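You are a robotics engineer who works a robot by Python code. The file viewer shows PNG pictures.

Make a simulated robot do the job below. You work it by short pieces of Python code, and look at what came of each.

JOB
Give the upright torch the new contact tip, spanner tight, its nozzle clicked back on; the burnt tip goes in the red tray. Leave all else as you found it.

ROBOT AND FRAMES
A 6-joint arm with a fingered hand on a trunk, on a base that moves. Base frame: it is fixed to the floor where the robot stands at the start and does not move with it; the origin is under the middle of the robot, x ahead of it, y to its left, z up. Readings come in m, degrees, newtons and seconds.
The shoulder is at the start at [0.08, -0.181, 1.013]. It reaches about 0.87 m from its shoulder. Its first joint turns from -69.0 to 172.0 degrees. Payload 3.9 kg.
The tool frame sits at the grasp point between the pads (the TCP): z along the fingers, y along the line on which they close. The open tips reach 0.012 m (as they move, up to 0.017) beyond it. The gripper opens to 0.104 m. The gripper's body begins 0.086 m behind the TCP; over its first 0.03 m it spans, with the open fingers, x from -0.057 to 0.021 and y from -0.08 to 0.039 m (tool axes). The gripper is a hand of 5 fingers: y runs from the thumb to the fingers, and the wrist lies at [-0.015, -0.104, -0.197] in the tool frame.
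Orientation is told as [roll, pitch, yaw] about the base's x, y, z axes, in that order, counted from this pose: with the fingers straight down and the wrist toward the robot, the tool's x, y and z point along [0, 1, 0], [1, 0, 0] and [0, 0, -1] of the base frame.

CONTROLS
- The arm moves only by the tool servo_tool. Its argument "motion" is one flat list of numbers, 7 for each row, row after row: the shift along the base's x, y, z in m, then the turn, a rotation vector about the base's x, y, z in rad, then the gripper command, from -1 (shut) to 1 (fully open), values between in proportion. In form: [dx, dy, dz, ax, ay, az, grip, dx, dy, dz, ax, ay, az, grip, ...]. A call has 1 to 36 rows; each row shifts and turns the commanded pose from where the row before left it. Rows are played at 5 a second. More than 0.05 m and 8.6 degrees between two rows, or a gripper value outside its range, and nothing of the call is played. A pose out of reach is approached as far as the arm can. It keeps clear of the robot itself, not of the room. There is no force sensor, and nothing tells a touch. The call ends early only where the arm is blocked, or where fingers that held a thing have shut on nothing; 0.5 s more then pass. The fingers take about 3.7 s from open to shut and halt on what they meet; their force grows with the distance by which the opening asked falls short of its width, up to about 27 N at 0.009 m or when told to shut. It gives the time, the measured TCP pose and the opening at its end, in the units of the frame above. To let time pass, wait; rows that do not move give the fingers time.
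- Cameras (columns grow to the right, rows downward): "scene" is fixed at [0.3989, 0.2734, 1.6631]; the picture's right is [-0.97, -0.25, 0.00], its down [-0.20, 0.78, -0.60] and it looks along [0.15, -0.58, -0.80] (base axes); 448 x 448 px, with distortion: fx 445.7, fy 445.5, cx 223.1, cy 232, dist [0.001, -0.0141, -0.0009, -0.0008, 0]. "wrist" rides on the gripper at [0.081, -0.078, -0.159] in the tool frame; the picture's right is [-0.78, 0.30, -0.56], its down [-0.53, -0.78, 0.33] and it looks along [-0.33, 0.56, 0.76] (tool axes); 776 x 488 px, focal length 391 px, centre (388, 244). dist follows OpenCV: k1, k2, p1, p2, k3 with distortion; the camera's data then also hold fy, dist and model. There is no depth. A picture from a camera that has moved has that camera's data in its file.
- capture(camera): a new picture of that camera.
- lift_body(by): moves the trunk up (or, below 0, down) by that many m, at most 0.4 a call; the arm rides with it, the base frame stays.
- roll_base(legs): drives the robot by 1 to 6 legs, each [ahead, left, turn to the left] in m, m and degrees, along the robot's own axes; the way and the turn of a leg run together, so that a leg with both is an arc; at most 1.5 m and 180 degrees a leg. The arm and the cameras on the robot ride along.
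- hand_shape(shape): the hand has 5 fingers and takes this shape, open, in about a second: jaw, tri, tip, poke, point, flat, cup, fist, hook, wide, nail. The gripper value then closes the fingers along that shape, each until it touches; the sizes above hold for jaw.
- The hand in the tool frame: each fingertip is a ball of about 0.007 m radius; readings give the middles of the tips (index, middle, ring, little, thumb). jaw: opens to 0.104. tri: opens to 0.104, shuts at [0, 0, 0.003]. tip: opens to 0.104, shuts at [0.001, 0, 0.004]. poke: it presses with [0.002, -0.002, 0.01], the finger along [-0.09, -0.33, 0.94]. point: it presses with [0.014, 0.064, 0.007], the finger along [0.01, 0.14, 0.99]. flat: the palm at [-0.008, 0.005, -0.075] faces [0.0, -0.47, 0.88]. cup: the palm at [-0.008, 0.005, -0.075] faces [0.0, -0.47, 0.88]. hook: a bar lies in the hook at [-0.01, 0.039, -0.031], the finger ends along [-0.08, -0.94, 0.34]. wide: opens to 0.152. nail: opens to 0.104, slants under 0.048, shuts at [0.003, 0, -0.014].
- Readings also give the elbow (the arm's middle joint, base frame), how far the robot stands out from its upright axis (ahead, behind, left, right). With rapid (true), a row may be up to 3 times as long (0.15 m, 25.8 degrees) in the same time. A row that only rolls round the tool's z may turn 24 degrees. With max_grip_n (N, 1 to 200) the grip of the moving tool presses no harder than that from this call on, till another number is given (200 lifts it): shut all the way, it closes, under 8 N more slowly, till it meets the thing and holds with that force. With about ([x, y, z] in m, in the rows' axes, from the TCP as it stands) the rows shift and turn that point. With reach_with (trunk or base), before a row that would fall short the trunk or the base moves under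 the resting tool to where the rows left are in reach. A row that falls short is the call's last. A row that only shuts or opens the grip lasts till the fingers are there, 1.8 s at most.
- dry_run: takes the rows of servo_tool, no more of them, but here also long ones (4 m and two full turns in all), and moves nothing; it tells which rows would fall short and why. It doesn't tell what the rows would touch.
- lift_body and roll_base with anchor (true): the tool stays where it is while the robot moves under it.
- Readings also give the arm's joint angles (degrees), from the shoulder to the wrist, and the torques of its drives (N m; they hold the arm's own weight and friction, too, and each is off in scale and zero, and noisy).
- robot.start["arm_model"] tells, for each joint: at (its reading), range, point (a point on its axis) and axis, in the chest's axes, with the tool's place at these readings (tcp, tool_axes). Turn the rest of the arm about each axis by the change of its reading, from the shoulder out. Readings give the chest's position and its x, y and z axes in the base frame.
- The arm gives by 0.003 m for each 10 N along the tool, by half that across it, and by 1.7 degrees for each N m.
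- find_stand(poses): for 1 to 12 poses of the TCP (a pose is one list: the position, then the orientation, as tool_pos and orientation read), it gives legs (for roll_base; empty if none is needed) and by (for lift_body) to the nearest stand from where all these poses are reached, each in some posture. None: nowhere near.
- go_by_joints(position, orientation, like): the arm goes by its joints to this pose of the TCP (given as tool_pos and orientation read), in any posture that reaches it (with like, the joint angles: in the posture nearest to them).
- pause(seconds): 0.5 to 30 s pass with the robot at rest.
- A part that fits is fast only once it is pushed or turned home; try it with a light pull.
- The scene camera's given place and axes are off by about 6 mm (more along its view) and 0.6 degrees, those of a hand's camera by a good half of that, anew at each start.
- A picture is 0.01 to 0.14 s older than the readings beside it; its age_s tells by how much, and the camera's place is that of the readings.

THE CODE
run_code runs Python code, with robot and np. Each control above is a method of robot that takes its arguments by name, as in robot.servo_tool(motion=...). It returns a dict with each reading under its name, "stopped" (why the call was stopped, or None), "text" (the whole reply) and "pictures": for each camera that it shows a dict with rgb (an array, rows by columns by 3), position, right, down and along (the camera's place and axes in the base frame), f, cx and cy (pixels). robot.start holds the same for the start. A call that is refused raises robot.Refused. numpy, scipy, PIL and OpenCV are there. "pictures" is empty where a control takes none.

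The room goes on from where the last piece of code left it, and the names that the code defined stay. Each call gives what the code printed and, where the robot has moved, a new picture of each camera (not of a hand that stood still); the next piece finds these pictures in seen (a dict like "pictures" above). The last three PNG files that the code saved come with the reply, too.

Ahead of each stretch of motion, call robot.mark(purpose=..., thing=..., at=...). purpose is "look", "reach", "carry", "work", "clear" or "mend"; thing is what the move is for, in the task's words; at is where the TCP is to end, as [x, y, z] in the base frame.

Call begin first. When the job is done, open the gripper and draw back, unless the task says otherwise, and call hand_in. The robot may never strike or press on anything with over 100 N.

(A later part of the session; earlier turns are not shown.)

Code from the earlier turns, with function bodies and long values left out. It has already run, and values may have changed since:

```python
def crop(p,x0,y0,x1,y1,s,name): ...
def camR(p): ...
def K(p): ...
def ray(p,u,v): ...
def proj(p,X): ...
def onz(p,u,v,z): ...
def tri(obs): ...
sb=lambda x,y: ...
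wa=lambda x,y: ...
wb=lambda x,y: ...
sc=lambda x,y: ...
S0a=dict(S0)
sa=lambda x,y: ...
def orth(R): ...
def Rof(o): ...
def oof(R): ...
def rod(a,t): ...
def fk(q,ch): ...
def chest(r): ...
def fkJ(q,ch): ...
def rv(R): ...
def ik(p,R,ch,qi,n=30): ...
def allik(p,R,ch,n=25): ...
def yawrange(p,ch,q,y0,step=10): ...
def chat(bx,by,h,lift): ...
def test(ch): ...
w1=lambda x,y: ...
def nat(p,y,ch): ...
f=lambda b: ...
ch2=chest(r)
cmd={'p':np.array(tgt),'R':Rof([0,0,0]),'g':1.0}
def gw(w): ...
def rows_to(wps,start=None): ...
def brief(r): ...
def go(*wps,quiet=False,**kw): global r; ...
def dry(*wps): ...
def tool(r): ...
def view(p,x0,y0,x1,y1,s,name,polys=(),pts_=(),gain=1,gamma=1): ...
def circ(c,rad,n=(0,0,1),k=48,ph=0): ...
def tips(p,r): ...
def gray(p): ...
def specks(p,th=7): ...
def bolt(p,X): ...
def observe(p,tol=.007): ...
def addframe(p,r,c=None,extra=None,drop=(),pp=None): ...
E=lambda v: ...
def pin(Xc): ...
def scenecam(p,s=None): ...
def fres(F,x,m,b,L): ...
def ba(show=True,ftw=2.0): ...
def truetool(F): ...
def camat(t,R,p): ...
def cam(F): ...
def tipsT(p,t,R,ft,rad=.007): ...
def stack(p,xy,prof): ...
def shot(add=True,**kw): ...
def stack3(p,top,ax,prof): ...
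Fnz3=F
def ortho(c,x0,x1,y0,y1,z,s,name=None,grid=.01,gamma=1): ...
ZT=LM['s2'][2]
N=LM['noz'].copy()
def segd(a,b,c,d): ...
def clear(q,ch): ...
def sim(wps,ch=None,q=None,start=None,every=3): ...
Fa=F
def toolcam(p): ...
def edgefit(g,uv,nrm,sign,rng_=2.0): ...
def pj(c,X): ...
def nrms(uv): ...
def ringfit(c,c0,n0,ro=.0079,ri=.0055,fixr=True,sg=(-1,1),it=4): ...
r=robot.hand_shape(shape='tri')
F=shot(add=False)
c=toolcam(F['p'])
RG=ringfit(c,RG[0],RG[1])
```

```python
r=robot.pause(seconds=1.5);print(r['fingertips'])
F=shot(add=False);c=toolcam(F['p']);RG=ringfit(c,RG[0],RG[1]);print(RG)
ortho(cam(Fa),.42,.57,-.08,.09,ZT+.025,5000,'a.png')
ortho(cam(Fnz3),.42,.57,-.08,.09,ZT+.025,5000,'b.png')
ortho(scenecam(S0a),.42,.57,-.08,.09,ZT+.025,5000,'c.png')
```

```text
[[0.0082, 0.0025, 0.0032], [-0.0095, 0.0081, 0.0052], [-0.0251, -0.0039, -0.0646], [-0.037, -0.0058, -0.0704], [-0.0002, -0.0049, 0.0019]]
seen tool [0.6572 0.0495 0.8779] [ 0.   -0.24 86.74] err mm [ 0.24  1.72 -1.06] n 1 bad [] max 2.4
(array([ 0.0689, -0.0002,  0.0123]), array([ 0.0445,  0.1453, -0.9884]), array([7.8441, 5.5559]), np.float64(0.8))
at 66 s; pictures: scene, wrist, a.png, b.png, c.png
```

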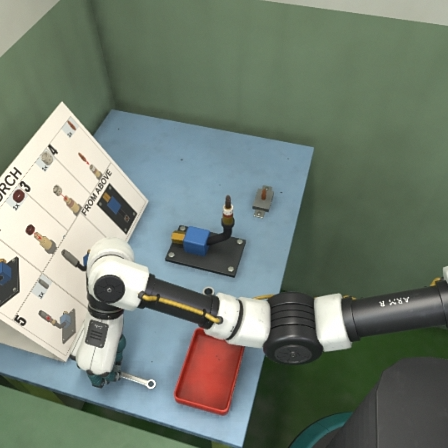

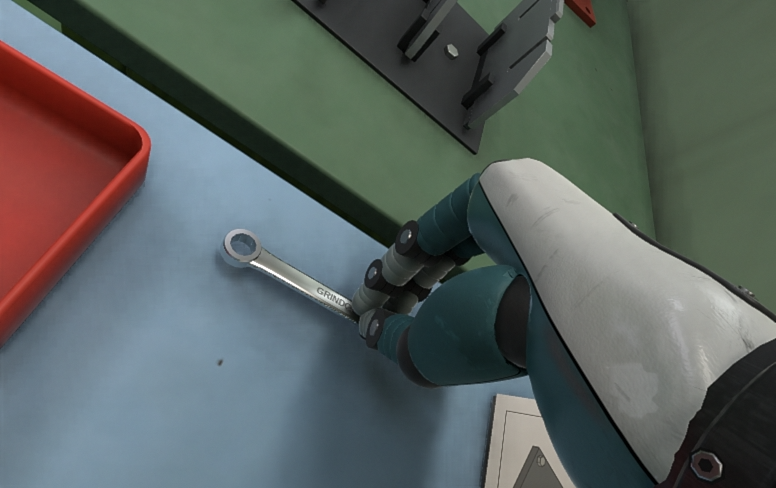

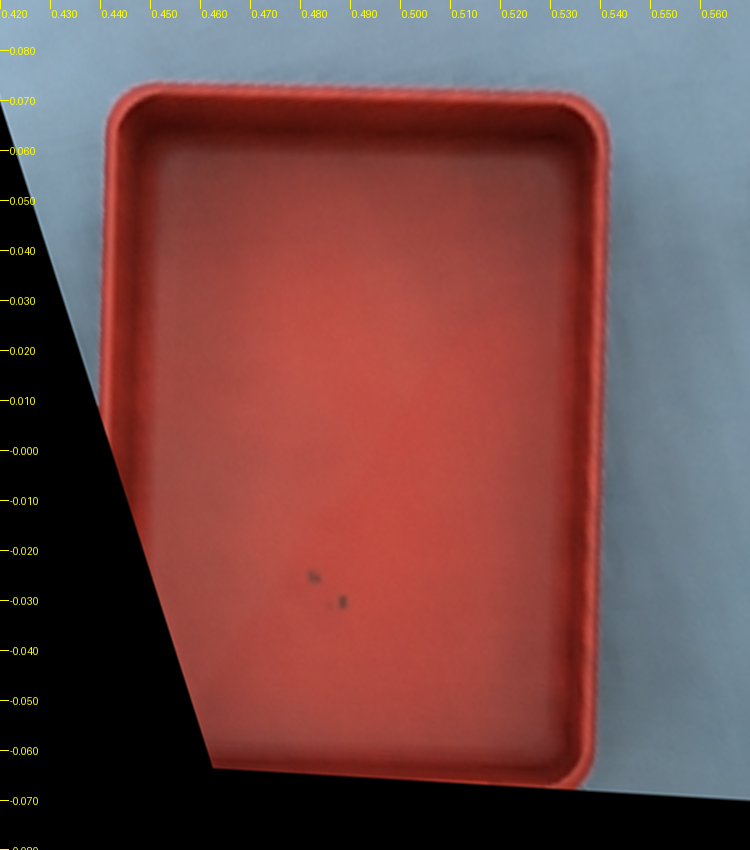

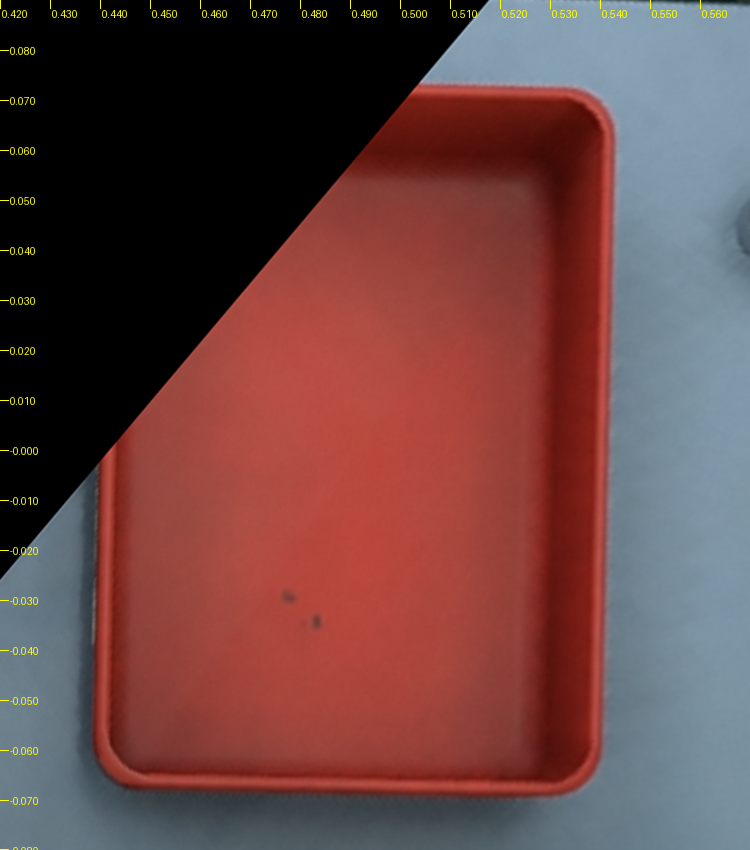

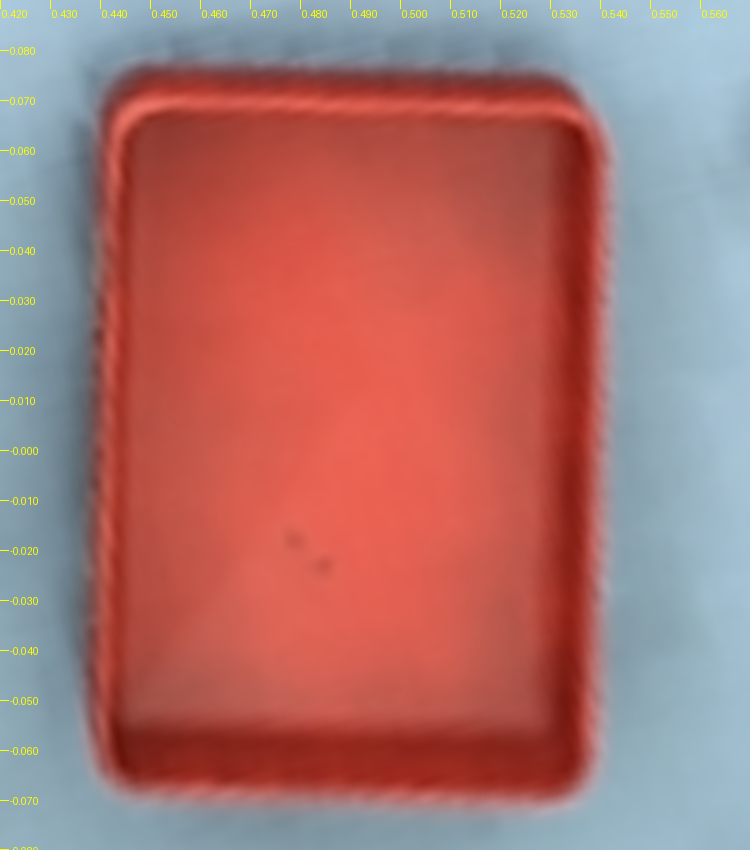

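```python
print(r['trunk travel left (down, up)'],r['chest position'])
q,end=sim([dict(p=[.65,.047,.905]),dict(p=[.56,.035,.905]),dict(p=[.50,.03,.905])],every=1)
print()
sim([dict(p=[.60,.04,.905]),dict(p=[.50,.03,.905]),dict(p=[.511,.03,.88])],ch2,np.array([55,-8,0,50,30,-90,-60.]),dict(p=np.array([.61,.04,.905]),R=Rof([0,0,87]),g=-1),every=1)
def spanpose(yaw,z,L=.08):
    R=Rof([0,0,yaw]);return dict(p=np.array([N[0],N[1],z])-R@np.array([L,0,0]),R=R)
for y in range(-75,91,15):
    w=spanpose(y,1.04);b=nat(w['p'],y,ch2);print(y,w['p'],None if b is None else (b[0].round(0),int(b[1]),round(b[2],3)))
```

```text
[-0.25, 0.207] [0.0221, 0.0596, 1.1449]
[0.6535 0.0474 0.892 ] [ 0.  0. 87.] [  65.   -8.    0.   61.   34. -107.  -63.] e 0.0 m 7 sv 0.084 [172, 185, 205, 205, 209]
[0.65  0.047 0.905] [ 0.  0. 87.] [  65.   -8.    0.   64.   34. -109.  -61.] e 0.0 m 5 sv 0.088 [173, 186, 204, 204, 208]
[0.6275 0.044  0.905 ] [ 0.  0. 87.] [  61.   -9.    0.   73.   34. -114.  -59.] e 0.0 m 1 sv 0.105 [178, 187, 190, 190, 202]
[0.605 0.041 0.905] [ 0.  0. 87.] [  57.   -9.    0.   81.   35. -117.  -57.] e 0.0 m -2 sv 0.119 [184, 188, 177, 177, 199]
[0.5825 0.038  0.905 ] [ 0.  0. 87.] [  53.  -10.    0.   89.   35. -121.  -55.] e 0.0 m -5 sv 0.13 [191, 188, 166, 166, 197]
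[0.56  0.035 0.905] [ 0.  0. 87.] [  50.  -10.    0.   95.   35. -124.  -53.] e 0.0 m -9 sv 0.116 [199, 189, 157, 157, 197]
[0.54   0.0333 0.905 ] [ 0.  0. 87.] [  47.  -11.    0.  101.   35. -127.  -51.] e 0.0 m -11 sv 0.104 [207, 191, 152, 152, 201]
[0.52   0.0317 0.905 ] [ 0.  0. 87.] [  44.  -12.    0.  106.   35. -129.  -50.] e 0.0 m -14 sv 0.092 [217, 193, 148, 148, 206]
[0.5   0.03  0.905] [ 0.  0. 87.] [  42.  -13.    0.  111.   35. -132.  -49.] e 0.0 m -16 sv 0.08 [227, 196, 147, 147, 212]

[0.6   0.04  0.905] [ 0.  0. 87.] [ 48.  -7.   0.  49.  31. -89. -77.] e 0.0 m 15 sv 0.063 [196, 196, 175, 175, 197]
[0.58  0.038 0.905] [ 0.  0. 87.] [ 42.  -8.   0.  59.  31. -93. -75.] e 0.0001 m 15 sv 0.083 [204, 197, 166, 166, 197]
[0.56  0.036 0.905] [ 0.  0. 87.] [ 37.  -8.   0.  67.  30. -96. -74.] e 0.0 m 14 sv 0.099 [214, 198, 158, 158, 198]
[0.54  0.034 0.905] [ 0.  0. 87.] [ 33.  -9.   0.  74.  29. -99. -72.] e 0.0 m 14 sv 0.112 [225, 199, 152, 152, 201]
[0.52  0.032 0.905] [ 0.  0. 87.] [  29.   -9.    0.   81.   29. -101.  -72.] e 0.0 m 13 sv 0.123 [238, 201, 149, 149, 205]
[0.5   0.03  0.905] [ 0.  0. 87.] [  25.  -10.    0.   87.   28. -103.  -71.] e 0.0 m 11 sv 0.132 [251, 203, 147, 147, 212]
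[0.5055 0.03   0.8925] [ 0.  0. 87.] [  26.   -9.    0.   83.   29. -101.  -72.] e 0.0 m 13 sv 0.128 [247, 199, 144, 144, 209]
[0.511 0.03  0.88 ] [ 0.  0. 87.] [ 27.  -9.   0.  80.  29. -99. -74.] e 0.0 m 14 sv 0.122 [243, 195, 142, 142, 207]
-75 [ 0.444  -0.2818  1.04  ] (array([  19.,    9.,    0.,  112.,  -31., -117.,   59.]), -2, np.float64(0.105))
-60 [ 0.452  -0.3011  1.04  ] (array([  15.,   18.,    0.,  116.,  -16., -112.,   53.]), 2, np.float64(0.086))
-45 [ 0.4647 -0.3176  1.04  ] (array([  11.,   29.,    0.,  119.,    1., -105.,   50.]), 10, np.float64(0.07))
-30 [ 0.4812 -0.3303  1.04  ] (array([  8.,  40.,   0., 118.,  17., -94.,  45.]), 21, np.float64(0.061))
-15 [ 0.5005 -0.3383  1.04  ] (array([  7.,  47.,   0., 115.,  31., -83.,  35.]), 29, np.float64(0.06))
0 [ 0.5212 -0.3411  1.04  ] (array([ 11.,  49.,   0., 108.,  43., -77.,  17.]), 35, np.float64(0.068))
15 [ 0.5419 -0.3383  1.04  ] (array([ 18.,  47.,   0., 100.,  52., -78.,  -3.]), 36, np.float64(0.079))
30 [ 0.5612 -0.3303  1.04  ] (array([ 27.,  43.,   0.,  91.,  59., -84., -23.]), 31, np.float64(0.087))
45 [ 0.5778 -0.3176  1.04  ] (array([ 36.,  38.,   0.,  80.,  61., -92., -42.]), 23, np.float64(0.086))
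60 [ 0.5905 -0.3011  1.04  ] (array([  46.,   33.,    0.,   68.,   60., -100.,  -59.]), 15, np.float64(0.074))
75 [ 0.5985 -0.2818  1.04  ] (array([  55.,   28.,    0.,   55.,   56., -106.,  -76.]), 8, np.float64(0.055))
90 [ 0.6012 -0.2611  1.04  ] (array([  64.,   23.,    0.,   39.,   49., -111.,  -93.]), 4, np.float64(0.032))
at 66 s; pictures: none, as the robot has not moved
```

```python
robot.mark(purpose='carry',thing='spanner',at=[.499,.028,.895])
go(dict(p=[.635,.045,.903],v=.012))
r=robot.lift_body(by=.15,anchor=True);brief(r);print(r['chest position'],r['fingertips'])
F=shot(add=False);c=toolcam(F['p']);RG=ringfit(c,RG[0],RG[1]);print(RG)
def Rlevel(n,d,yaw):
    # tool rotation that puts tool-frame normal n up and tool-frame direction d along heading yaw+90
    n=np.array(n)/np.linalg.norm(n);d=np.array(d,float);d=d-n*(d@n);d/=np.linalg.norm(d)
    A=np.stack([d,np.cross(n,d),n],1);a=np.radians(yaw+90);D=np.array([np.cos(a),np.sin(a),0]);B=np.stack([D,np.cross([0,0,1],D),[0,0,1]],1)
    return B@A.T
Rl=Rlevel(RG[1],[1,0,0],88.5);print(oof(Rl))
pl=np.array([.4305,.032,ZT+.027+.0053])-Rl@RG[0];print(pl)
wps=[dict(p=[.60,.04,.912],v=.014),dict(p=pl+[0,0,.014],R=Rl,v=.016)]
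sim(wps);dry(*wps)
```

```text
t 66.9 stopped None pos [0.6357, 0.045, 0.9033] ori [-0.1, -0.3, 86.6] w 0.0001 
 q [61.7, -8.6, 0.0, 70.8, 34.0, -112.4, -59.5] tau [20.35, -1.48, -0.37, 4.58, 0.07, 0.19, 0.11]
t 69.8 stopped None pos [0.6342, 0.0437, 0.9011] ori [0.1, -0.3, 86.7] w 0.0001 
 q [57.5, -7.0, 0.0, 37.4, 32.5, -86.2, -77.5] tau [20.48, -1.35, -0.41, 5.31, -0.03, 0.03, 0.15]
[-0.0051, 0.0583, 1.2961] [[0.0082, 0.0025, 0.0032], [-0.0095, 0.0081, 0.0052], [-0.0251, -0.0039, -0.0646], [-0.037, -0.0058, -0.0704], [-0.0002, -0.0049, 0.0019]]
seen tool [0.6345 0.045  0.9009] [ 0.05 -0.28 86.7 ] err mm [-0.5   0.03 -2.06] n 1 bad [] max 2.5
(array([ 0.0689, -0.0001,  0.0125]), array([ 0.0564,  0.1378, -0.9889]), array([7.839, 5.561]), np.float64(0.84))
[ 3.2658 -7.9194 88.0496]
[0.5    0.0286 0.8914]
[0.6233 0.0433 0.906 ] [ 0.  0. 87.] [ 53.  -7.   0.  47.  32. -91. -75.] e 0.0 m 15 sv 0.058 [186, 193, 188, 188, 201]
[0.5857 0.0384 0.9111] [ 0. -1. 87.] [ 43.  -7.   0.  66.  33. -99. -71.] e 0.0 m 15 sv 0.094 [195, 190, 166, 166, 193]
[0.5428 0.0335 0.9082] [ 2. -5. 88.] [  35.   -6.    0.   79.   38. -104.  -68.] e 0.0 m 10 sv 0.117 [205, 178, 138, 138, 185]
[0.5    0.0286 0.9054] [ 3. -8. 88.] [  27.   -4.    0.   91.   44. -108.  -65.] e 0.0 m 7 sv 0.133 [218, 165, 116, 116, 185]
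10 every row is in reach
fingertips at the last pose, as now bent (base frame): [[0.492, 0.032, 0.903], [0.509, 0.035, 0.901], [0.528, 0.014, 0.967], [0.54, 0.011, 0.971], [0.5, 0.023, 0.902]]
at 70 s; pictures: scene, wrist
```

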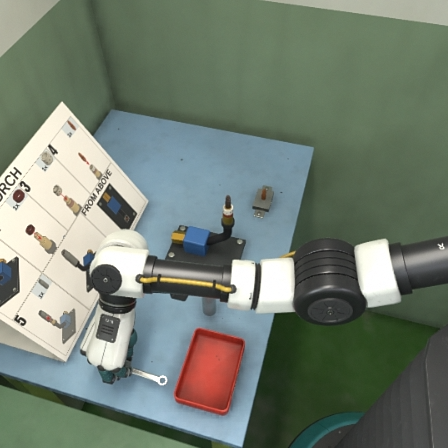

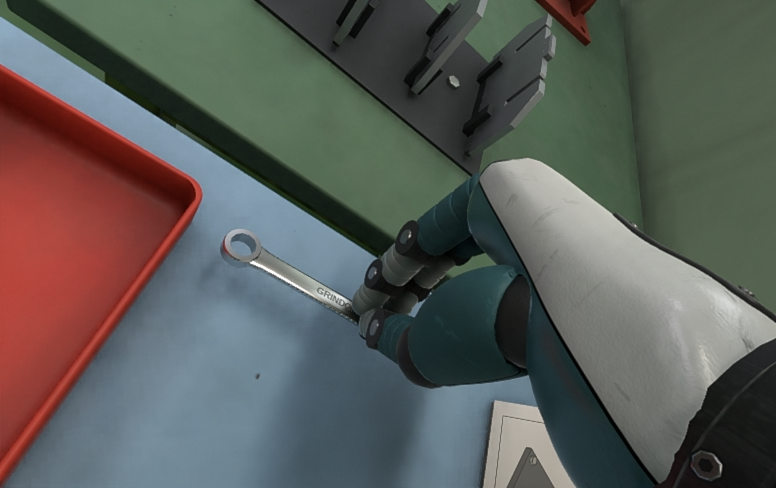

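```python
go(dict(p=[.628,.044,.915],n=1),dict(p=pl+[0,0,.012],R=Rl,v=.016))
F=shot(add=False);c=toolcam(F['p']);RG=ringfit(c,RG[0],RG[1]);print(RG)
t,R=truetool(F);print(t+R@RG[0],R@RG[1])
ortho(cam(F),.41,.57,-.02,.09,ZT+.027,6000,'a.png')
```

```text
t 72.2 stopped None pos [0.5003, 0.0272, 0.9017] ori [3.5, -8.0, 88.2] w 0.0001 
 q [27.2, -4.6, 0.0, 89.9, 43.2, -107.5, -65.0] tau [15.29, -0.61, -0.39, 5.14, 0.27, 0.11, 0.05]
seen tool [0.4998 0.0276 0.9015] [ 3.48 -8.   88.28] err mm [-0.2  -0.94 -1.86] n 1 bad [] max 1.9
(array([ 0.0689, -0.0001,  0.0125]), array([ 0.0765,  0.1338, -0.9881]), array([7.8662, 5.5338]), np.float64(1.39))
[0.4303 0.0308 0.8933] [-0.0165 -0.0049  0.9999]
at 72 s; pictures: scene, wrist, a.png
```

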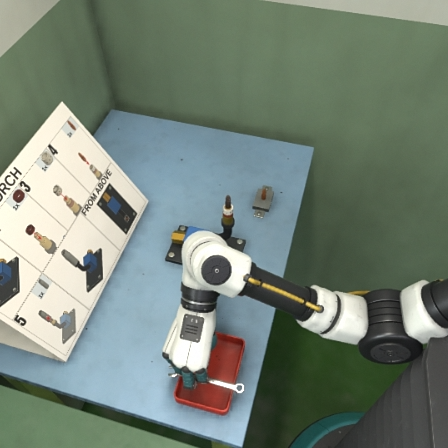

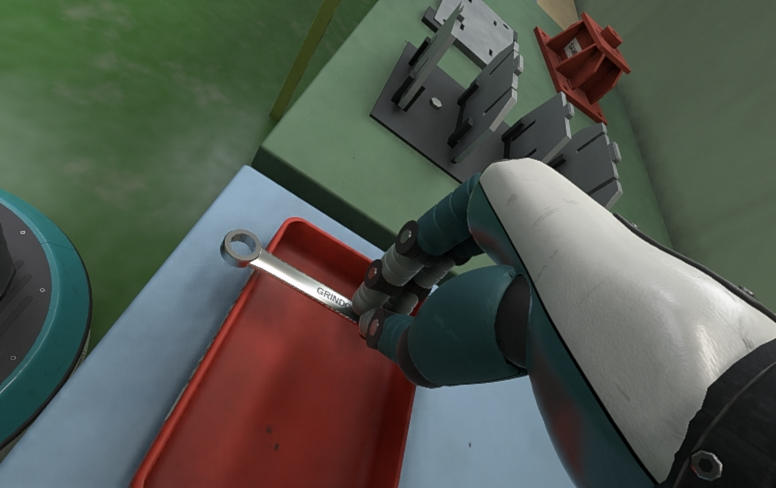

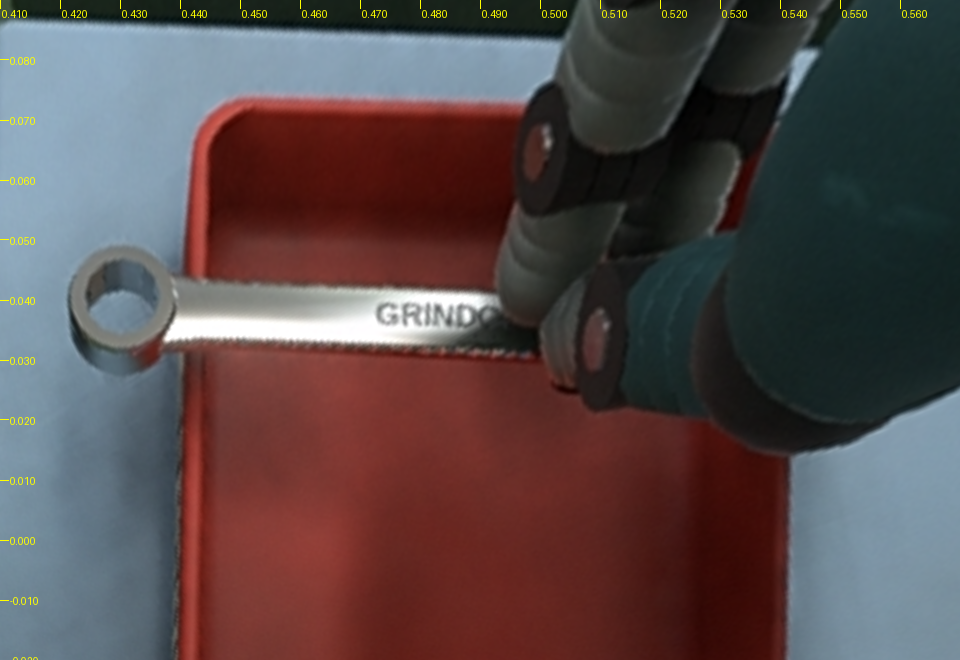

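```python
cmd['p']=cmd['p']+[0,-.001,-.002]
go(dict(p=cmd['p']+[0,0,-.0072],n=3))
F=shot(add=False);c=toolcam(F['p']);RG=ringfit(c,RG[0],RG[1]);print(RG)
t,R=truetool(F);print(t+R@RG[0],R@RG[1],r['fingertips'])
ortho(cam(F),.41,.57,-.02,.09,ZT+.03,6000,'a.png')
```

```text
t 73.4 stopped None pos [0.5002, 0.0267, 0.8955] ori [3.5, -8.0, 88.2] w 0.0001 
 q [27.0, -4.7, 0.0, 89.1, 42.9, -106.8, -65.7] tau [15.41, -1.09, -0.65, 4.69, 0.27, 0.17, 0.12]
seen tool [0.4994 0.0283 0.8955] [ 3.48 -8.03 88.3 ] err mm [-0.55  0.71  1.38] n 1 bad [] max 2.7
(array([ 0.0689, -0.0001,  0.0127]), array([ 0.0704,  0.1329, -0.9886]), array([7.849, 5.551]), np.float64(1.32))
[0.43   0.0315 0.8871] [-0.0105 -0.0066  0.9999] [[0.0082, 0.0025, 0.0032], [-0.0095, 0.0081, 0.0052], [-0.0251, -0.0039, -0.0646], [-0.037, -0.0058, -0.0704], [-0.0002, -0.0049, 0.0019]]
at 73 s; pictures: scene, wrist, a.png
```

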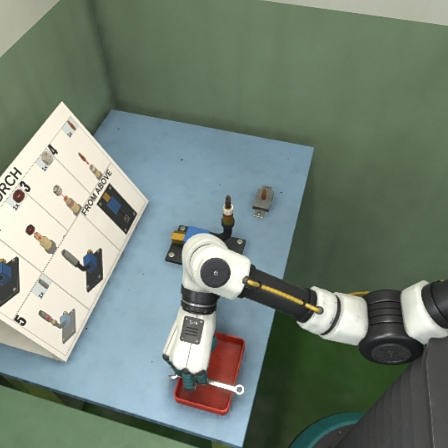

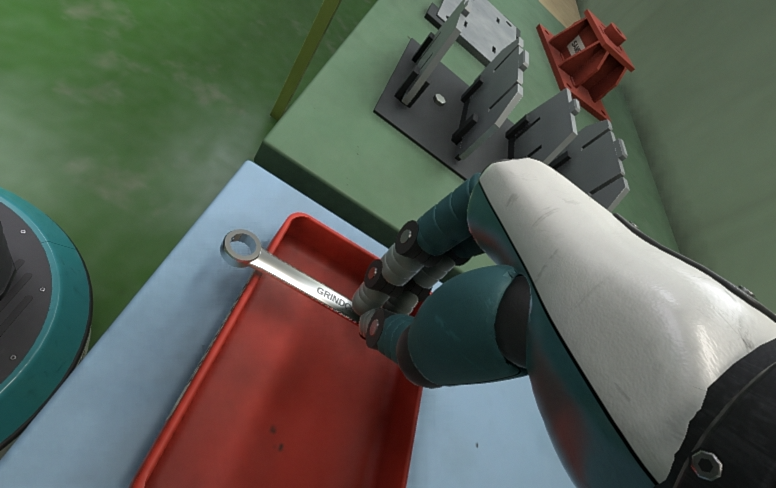

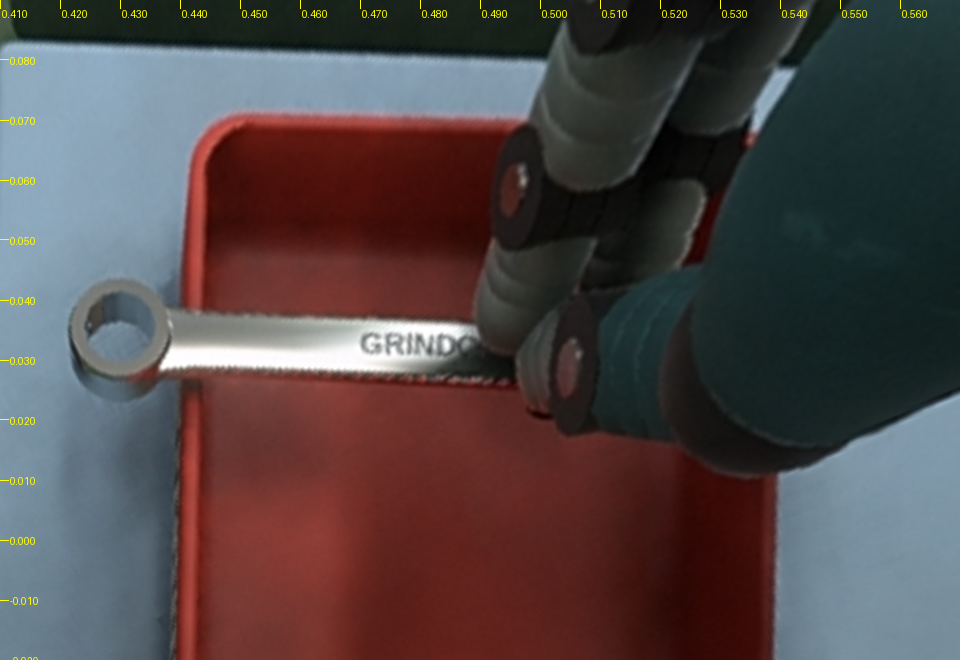

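```python
go(dict(p=cmd['p']+[0,0,-.0012],n=1),dict(g=gw(.028),n=1));print(r['fingertips'])
robot.mark(purpose='reach',thing='spanner',at=[.511,.029,.886])
go(dict(p=[.511,.029,.8935],o=[0,0,88],n=3))
F=shot(add=False);RW=ringfit(cam(F),[.43,.0315,.886],[0,0,1]);print(RW,r['fingertips'])
ortho(cam(F),.41,.57,-.02,.09,RW[0][2]-.002,6000,'a.png')
S=robot.capture(camera='scene')['pictures']['scene'];ortho(scenecam(S),.41,.57,-.02,.09,RW[0][2]-.002,6000,'b.png')
```

```text
t 74.5 stopped None pos [0.5005, 0.0276, 0.894] ori [3.4, -8.1, 88.2] w 0.028 
 q [26.9, -4.7, 0.0, 88.9, 42.9, -106.6, -65.9] tau [15.15, -1.07, -0.47, 5.06, 0.15, 0.11, 0.08]
[[0.0075, 0.0204, 0.0036], [-0.0088, 0.0208, 0.0041], [-0.0248, -0.007, -0.0563], [-0.0361, -0.0075, -0.0625], [0.0, -0.0219, 0.0026]]
t 75.6 stopped None pos [0.51, 0.0287, 0.8947] ori [-0.1, -0.1, 87.9] w 0.029 
 q [28.3, -9.9, 0.0, 88.2, 29.0, -107.1, -69.5] tau [15.36, -2.27, -0.15, 4.97, 0.0, -0.03, 0.13]
seen tool [0.51   0.0295 0.8948] [-0.11 -0.03 88.05] err mm [-0.95  0.5   1.31] n 1 bad [] max 2.3
(array([0.4292, 0.0309, 0.8849]), array([-0.0197, -0.0114,  0.9997]), array([7.845, 5.555]), np.float64(1.04)) [[0.0075, 0.0204, 0.0036], [-0.0088, 0.0208, 0.0041], [-0.0251, -0.0076, -0.0553], [-0.0361, -0.0075, -0.0625], [0.0, -0.0219, 0.0026]]
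at 76 s; pictures: scene, wrist, a.png, b.png
```

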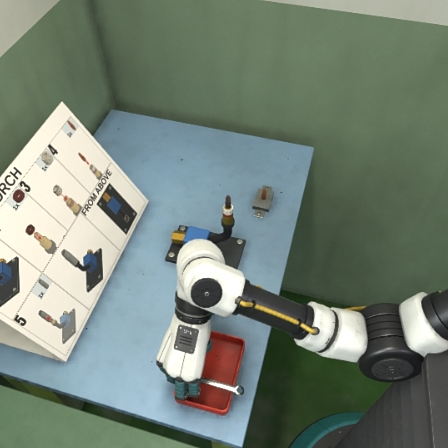

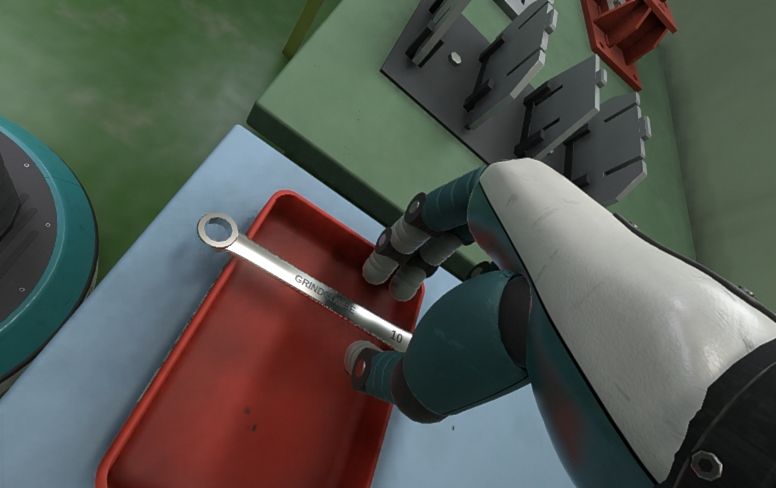

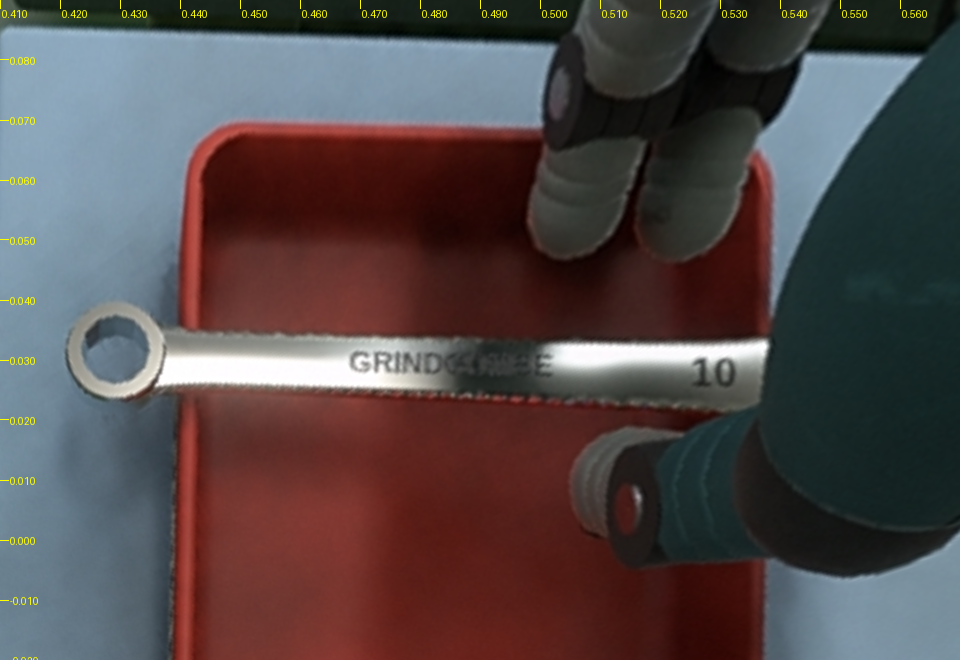

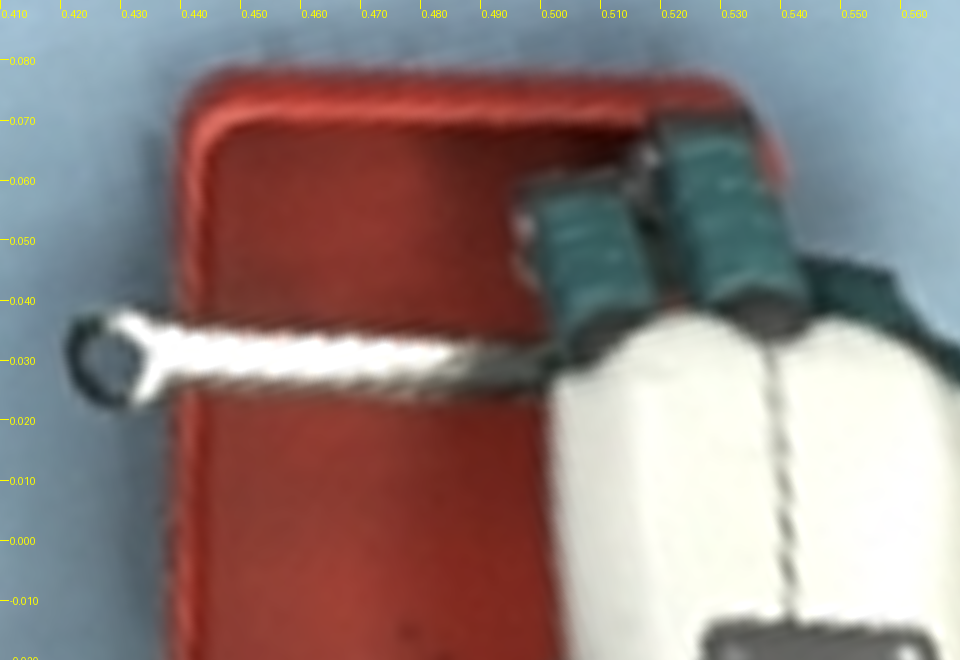

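```python
go(dict(p=[.5115,.0282,.8843],n=3))
F=shot(add=False);c=toolcam(F['p']);RG=ringfit(c,[.081,0,0.0],[0,0,-1]);print(RG)
```

```text
t 76.7 stopped None pos [0.511, 0.0276, 0.8852] ori [-0.1, -0.1, 88.0] w 0.029 
 q [28.0, -9.6, 0.0, 86.9, 29.1, -105.8, -70.4] tau [14.51, -1.62, -0.31, 4.91, 0.02, 0.1, 0.11]
seen tool [0.5109 0.0284 0.8855] [-0.05 -0.03 88.05] err mm [-0.57  0.25  1.24] n 1 bad [] max 2.9
(array([ 0.0817, -0.0003,  0.0003]), array([ 0.0224, -0.0104, -0.9997]), array([7.8297, 5.5703]), np.float64(0.92))
at 77 s; pictures: scene, wrist
```

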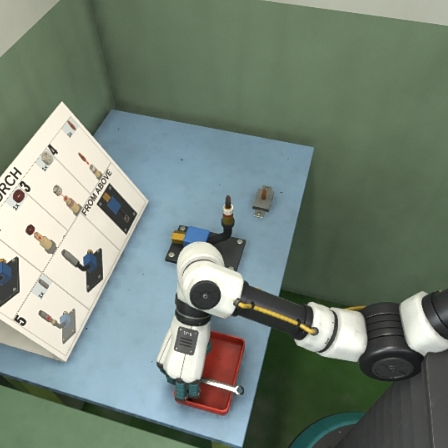

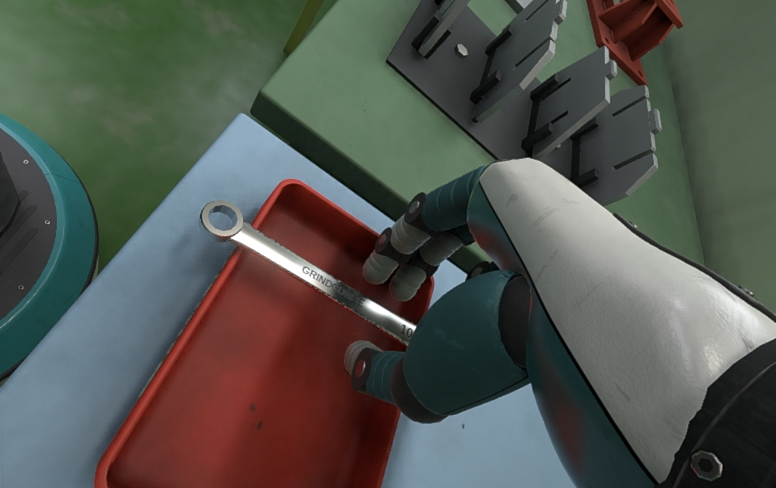

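```python
go(dict(p=[.5115,.0282,.884],g=-1,n=1),dict(n=6),max_grip_n=27);print(r['fingertips'])
F=shot(add=False);c=toolcam(F['p']);RG=ringfit(c,RG[0],RG[1]);print(RG)
view(F['p'],180,170,470,400,3.5,'a.png',gamma=.8)
robot.mark(purpose='carry',thing='spanner',at=[.53,-.342,1.04])
go(dict(p=[.5115,.0282,.896],v=.006));print(r['fingertips'])
F=shot(add=False);c=toolcam(F['p']);RG=ringfit(c,RG[0],RG[1]);print(RG)
view(F['p'],180,170,470,400,3.5,'b.png',gamma=.8)
```

```text
t 79.4 stopped None pos [0.5111, 0.0271, 0.8864] ori [-0.1, -0.1, 88.0] w 0.0048 
 q [28.0, -9.6, 0.0, 86.9, 29.1, -105.7, -70.4] tau [14.82, -2.06, -0.46, 5.35, 0.0, 0.03, 0.08]
[[0.0046, 0.0092, 0.0047], [-0.0083, 0.0078, 0.0044], [-0.0253, -0.0053, -0.0653], [-0.0375, -0.0065, -0.0707], [0.001, -0.0115, 0.0029]]
seen tool [0.5104 0.0283 0.8854] [-0.02 -0.1  88.06] err mm [-1.12  0.07  1.42] n 1 bad [] max 3.0
(array([ 0.0811, -0.0092, -0.0183]), array([-0.0548,  0.3943, -0.9173]), array([7.6823, 5.7177]), np.float64(0.92))
time: 81.2
tool_pos: [0.5115, 0.0285, 0.8967]
orientation: [-0.1, -0.1, 88.0]
width: 0.0003
shape: tri
fingertips: [[0.0063, 0.001, 0.0014], [-0.0103, 0.0071, 0.0037], [-0.0246, -0.0071, -0.0598], [-0.036, -0.0072, -0.0644], [-0.0027, 0.002, -0.0009]]
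joint angles: [28.6, -9.9, 0.0, 88.1, 29.1, -107.3, -69.3]
joint torques: [15.64, -1.54, -0.04, 5.36, 0.0, 0.04, 0.03]
elbow: [0.2209, -0.0514, 1.0223]
joints allow a turn about the tool's z of: [10.0, -20.0]
trunk travel left (down, up): [-0.399, 0.058]
robot x, y, heading: [0.0191, 0.0639, 3.7]
stands out: [0.555, 0.301, 0.284, 0.288]
chest position: [-0.0069, 0.0583, 1.2956]
chest axes: [[0.9982, 0.0587, -0.0112], [-0.0587, 0.9983, 0.0015], [0.0112, -0.0008, 0.9999]]
stopped in row 2: the held thing left the tool; the commanded pose is now the measured one
[[0.0063, 0.001, 0.0014], [-0.0103, 0.0071, 0.0037], [-0.0246, -0.0071, -0.0598], [-0.036, -0.0072, -0.0644], [-0.0027, 0.002, -0.0009]]
seen tool [0.5119 0.0299 0.8966] [-0.05 -0.12 88.04] err mm [0.36 1.65 0.63] n 1 bad [] max 2.3
(array([ 0.0821, -0.0021, -0.0027]), array([ 0.0261,  0.2256, -0.9739]), array([7.6832, 5.7168]), np.float64(0.31))
at 81 s; pictures: scene, wrist, a.png, b.png
```

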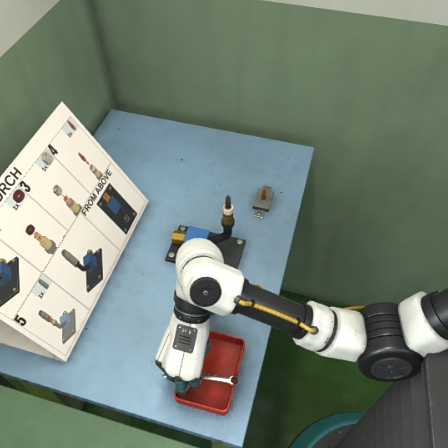

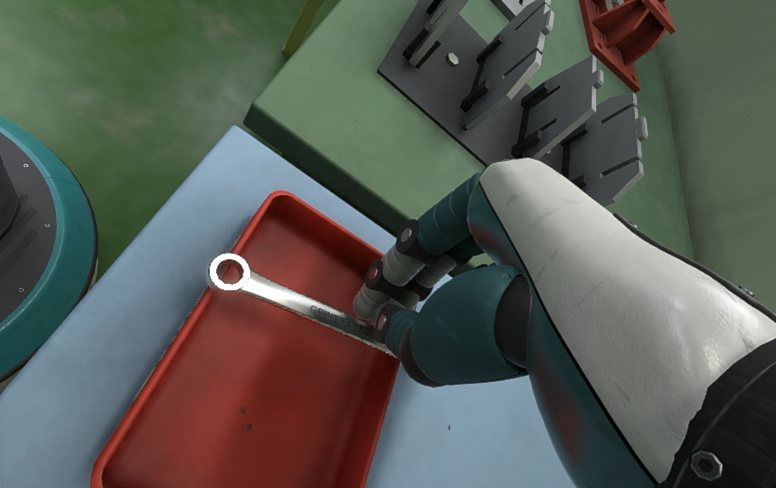

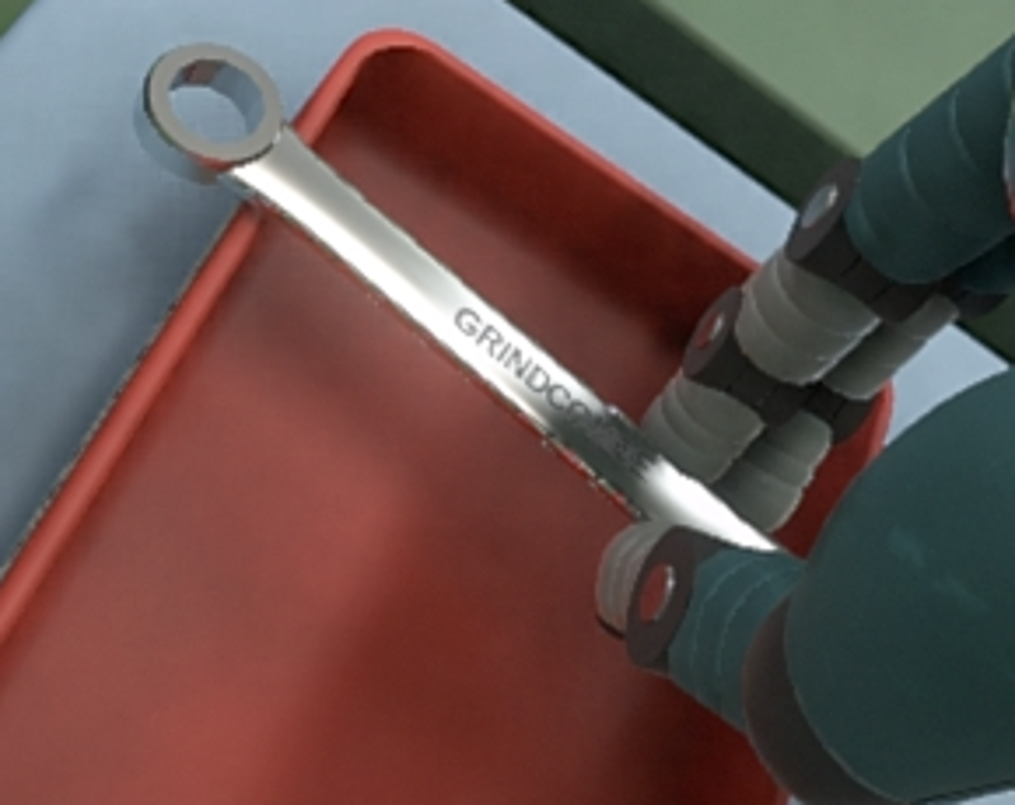

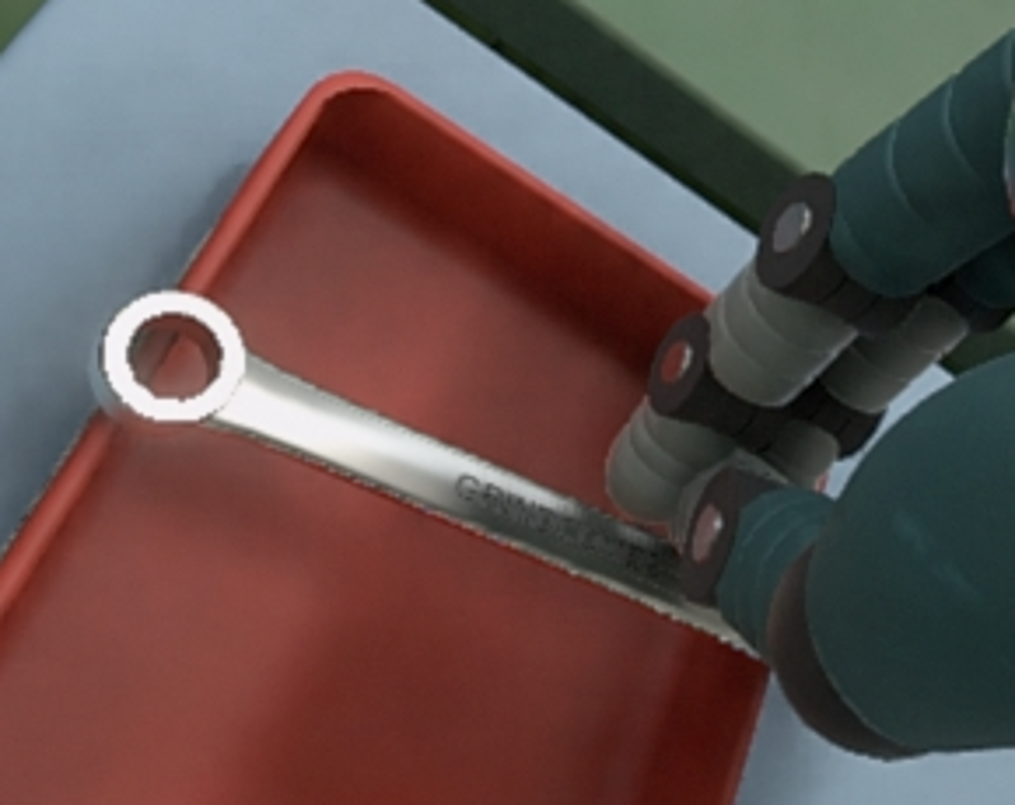

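```python
t,R=truetool(F);cmd['p']=t.copy();cmd['R']=Rof([0,0,88]);cmd['g']=-1
robot.mark(purpose='mend',thing='spanner',at=[.512,.027,.886])
go(dict(g=gw(.028),n=1));print(r['fingertips'])
F=shot(add=False);c=cam(F);RW=ringfit(c,onz(c,229,272,.887),[0,0,1]);print(RW)
ortho(cam(F),.41,.57,-.02,.09,RW[0][2]-.003,6000,'a.png')
S=robot.capture(camera='scene')['pictures']['scene'];ortho(scenecam(S),.41,.59,-.02,.09,RW[0][2]-.002,6000,'b.png')
```

```text
t 82.5 stopped None pos [0.5114, 0.0284, 0.8967] ori [-0.1, -0.1, 88.0] w 0.0274 
 q [28.6, -9.9, 0.0, 88.1, 29.1, -107.3, -69.3] tau [14.51, -1.63, -0.7, 4.65, 0.0, 0.07, 0.13]
[[0.0092, 0.0207, 0.0038], [-0.0086, 0.0224, 0.0048], [-0.0248, -0.0069, -0.0557], [-0.036, -0.0084, -0.0621], [-0.0004, -0.0227, 0.0028]]
seen tool [0.5118 0.0297 0.8966] [-0.05 -0.11 88.04] err mm [-0.1  -0.12 -0.01] n 1 bad [] max 2.3
(array([0.4439, 0.0174, 0.8862]), array([ 0.0186, -0.0263,  0.9995]), array([8.0224, 5.3776]), np.float64(0.87))
at 83 s; pictures: scene, wrist, a.png, b.png
```

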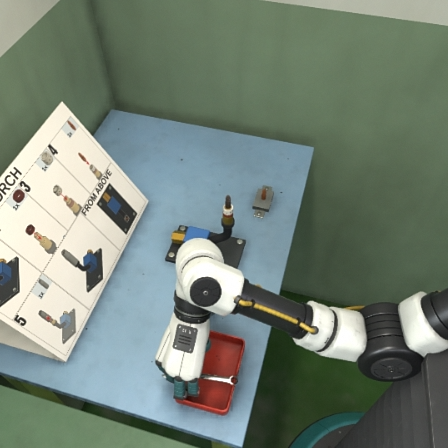

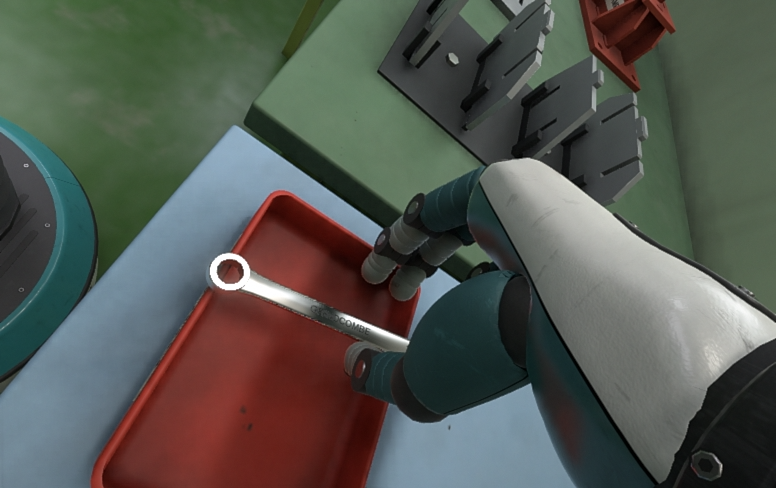

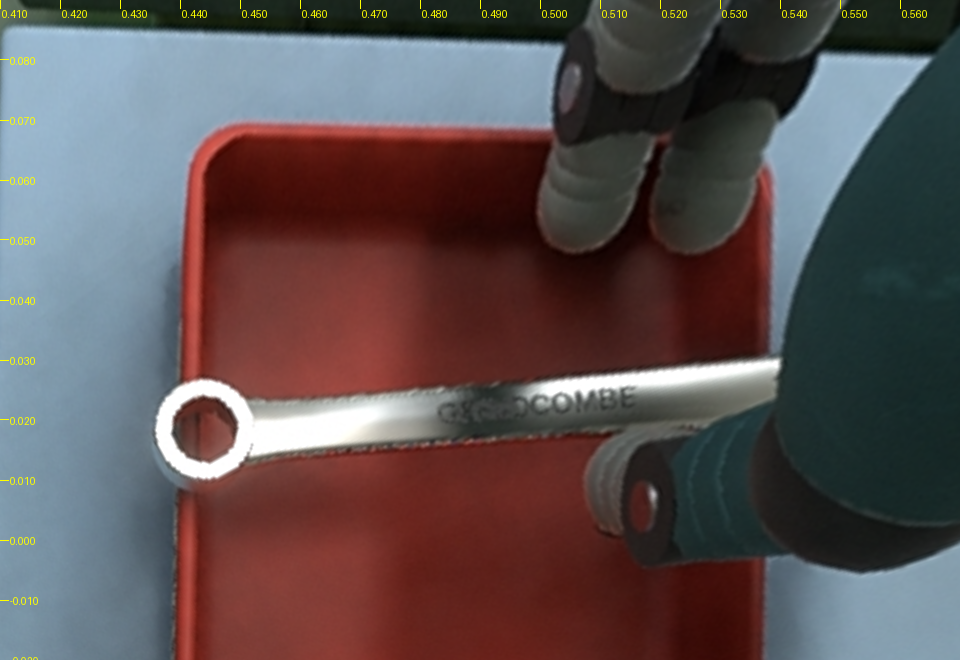

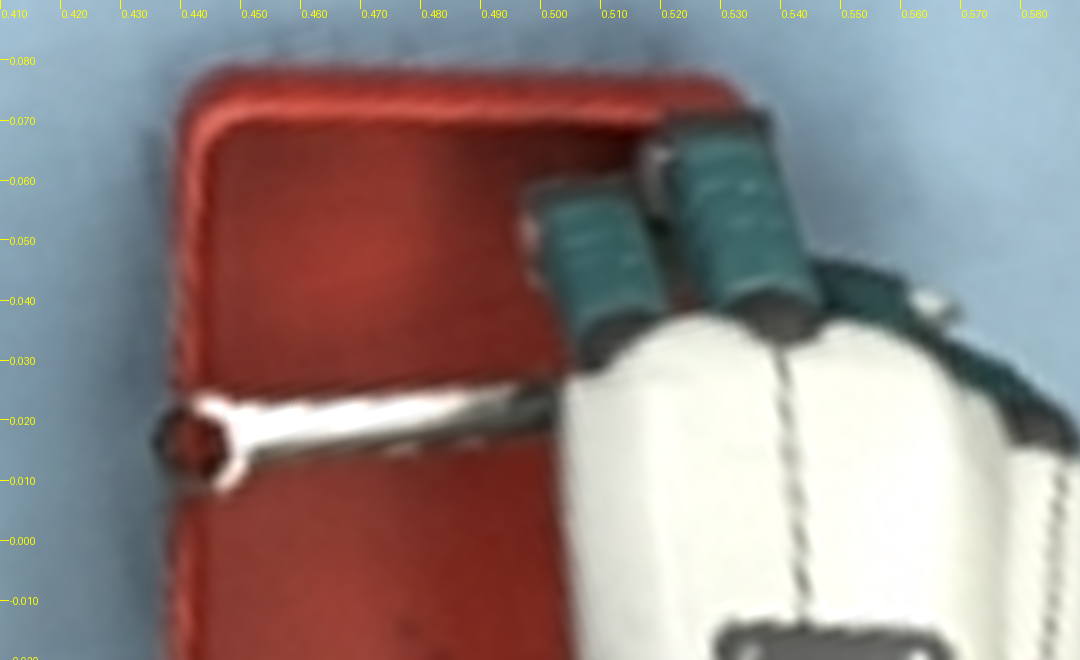

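```python
wps=[dict(p=[.514,.0235,.8925],o=[0,-4,93.5],n=2),dict(p=[.514,.0235,.8843],n=2)]
sim(wps,every=1);dry(*wps)
go(*wps)
F=shot(add=False);c=toolcam(F['p']);t,R=truetool(F);RG=ringfit(c,R.T@(RW[0]-t),R.T@RW[1]);print(RG)
go(dict(g=-1,n=1),dict(n=2),max_grip_n=7);print(r['fingertips'])
F=shot(add=False);c=toolcam(F['p']);RG=ringfit(c,RG[0],RG[1]);print(RG)
view(F['p'],180,170,470,400,3.5,'a.png',[pj(c,circ(RG[0],.0078,RG[1]))],gamma=.8)
```

```text
[0.5129 0.0267 0.8946] [ 0. -2. 91.] [  29.   -8.    0.   86.   34. -107.  -71.] e 0.0 m 7 sv 0.13 [228, 185, 135, 135, 191]
[0.514  0.0235 0.8925] [ 0. -4. 94.] [  30.   -6.    0.   84.   38. -108.  -73.] e 0.0 m 7 sv 0.125 [216, 173, 125, 125, 178]
[0.514  0.0235 0.8884] [ 0. -4. 94.] [  30.   -6.    0.   84.   38. -107.  -74.] e 0.0 m 7 sv 0.124 [217, 172, 125, 125, 178]
[0.514  0.0235 0.8843] [ 0. -4. 94.] [  30.   -6.    0.   83.   38. -107.  -74.] e 0.0 m 8 sv 0.124 [217, 171, 124, 124, 178]
4 every row is in reach
fingertips at the last pose, as now bent (base frame): [[0.504, 0.043, 0.883], [0.522, 0.045, 0.882], [0.54, 0.013, 0.941], [0.551, 0.012, 0.947], [0.516, 0.0, 0.881]]
t 83.8 stopped None pos [0.5149, 0.0219, 0.8845] ori [-0.1, -4.1, 93.6] w 0.0269 
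 q [29.7, -6.2, 0.0, 83.9, 37.4, -106.8, -74.1] tau [14.95, -0.84, -0.57, 4.78, 0.08, 0.11, 0.13]
seen tool [0.5143 0.0241 0.8845] [-0.08 -4.1  93.74] err mm [0.27 0.58 0.19] n 1 bad [] max 3.5
(array([ 0.0703, -0.0019, -0.002 ]), array([-0.014 ,  0.0632, -0.9979]), array([7.8882, 5.5118]), np.float64(1.08))
t 85.8 stopped None pos [0.5149, 0.0218, 0.8846] ori [-0.1, -4.1, 93.5] w 0.0032 
 q [29.7, -6.2, 0.0, 83.9, 37.4, -106.8, -74.1] tau [15.31, -1.36, -0.15, 4.88, 0.07, 0.01, 0.09]
[[0.0102, 0.0089, 0.0056], [-0.0076, 0.0099, 0.0041], [-0.0252, -0.0065, -0.0627], [-0.0363, -0.0067, -0.0693], [-0.0003, -0.0116, 0.003]]
seen tool [0.5143 0.024  0.8846] [-0.08 -4.09 93.67] err mm [0.29 0.49 0.27] n 1 bad [] max 3.5
(array([ 0.0701, -0.0011,  0.0008]), array([ 0.3208,  0.037 , -0.9464]), array([8.2544, 5.1456]), np.float64(1.56))
at 86 s; pictures: scene, wrist, a.png
```

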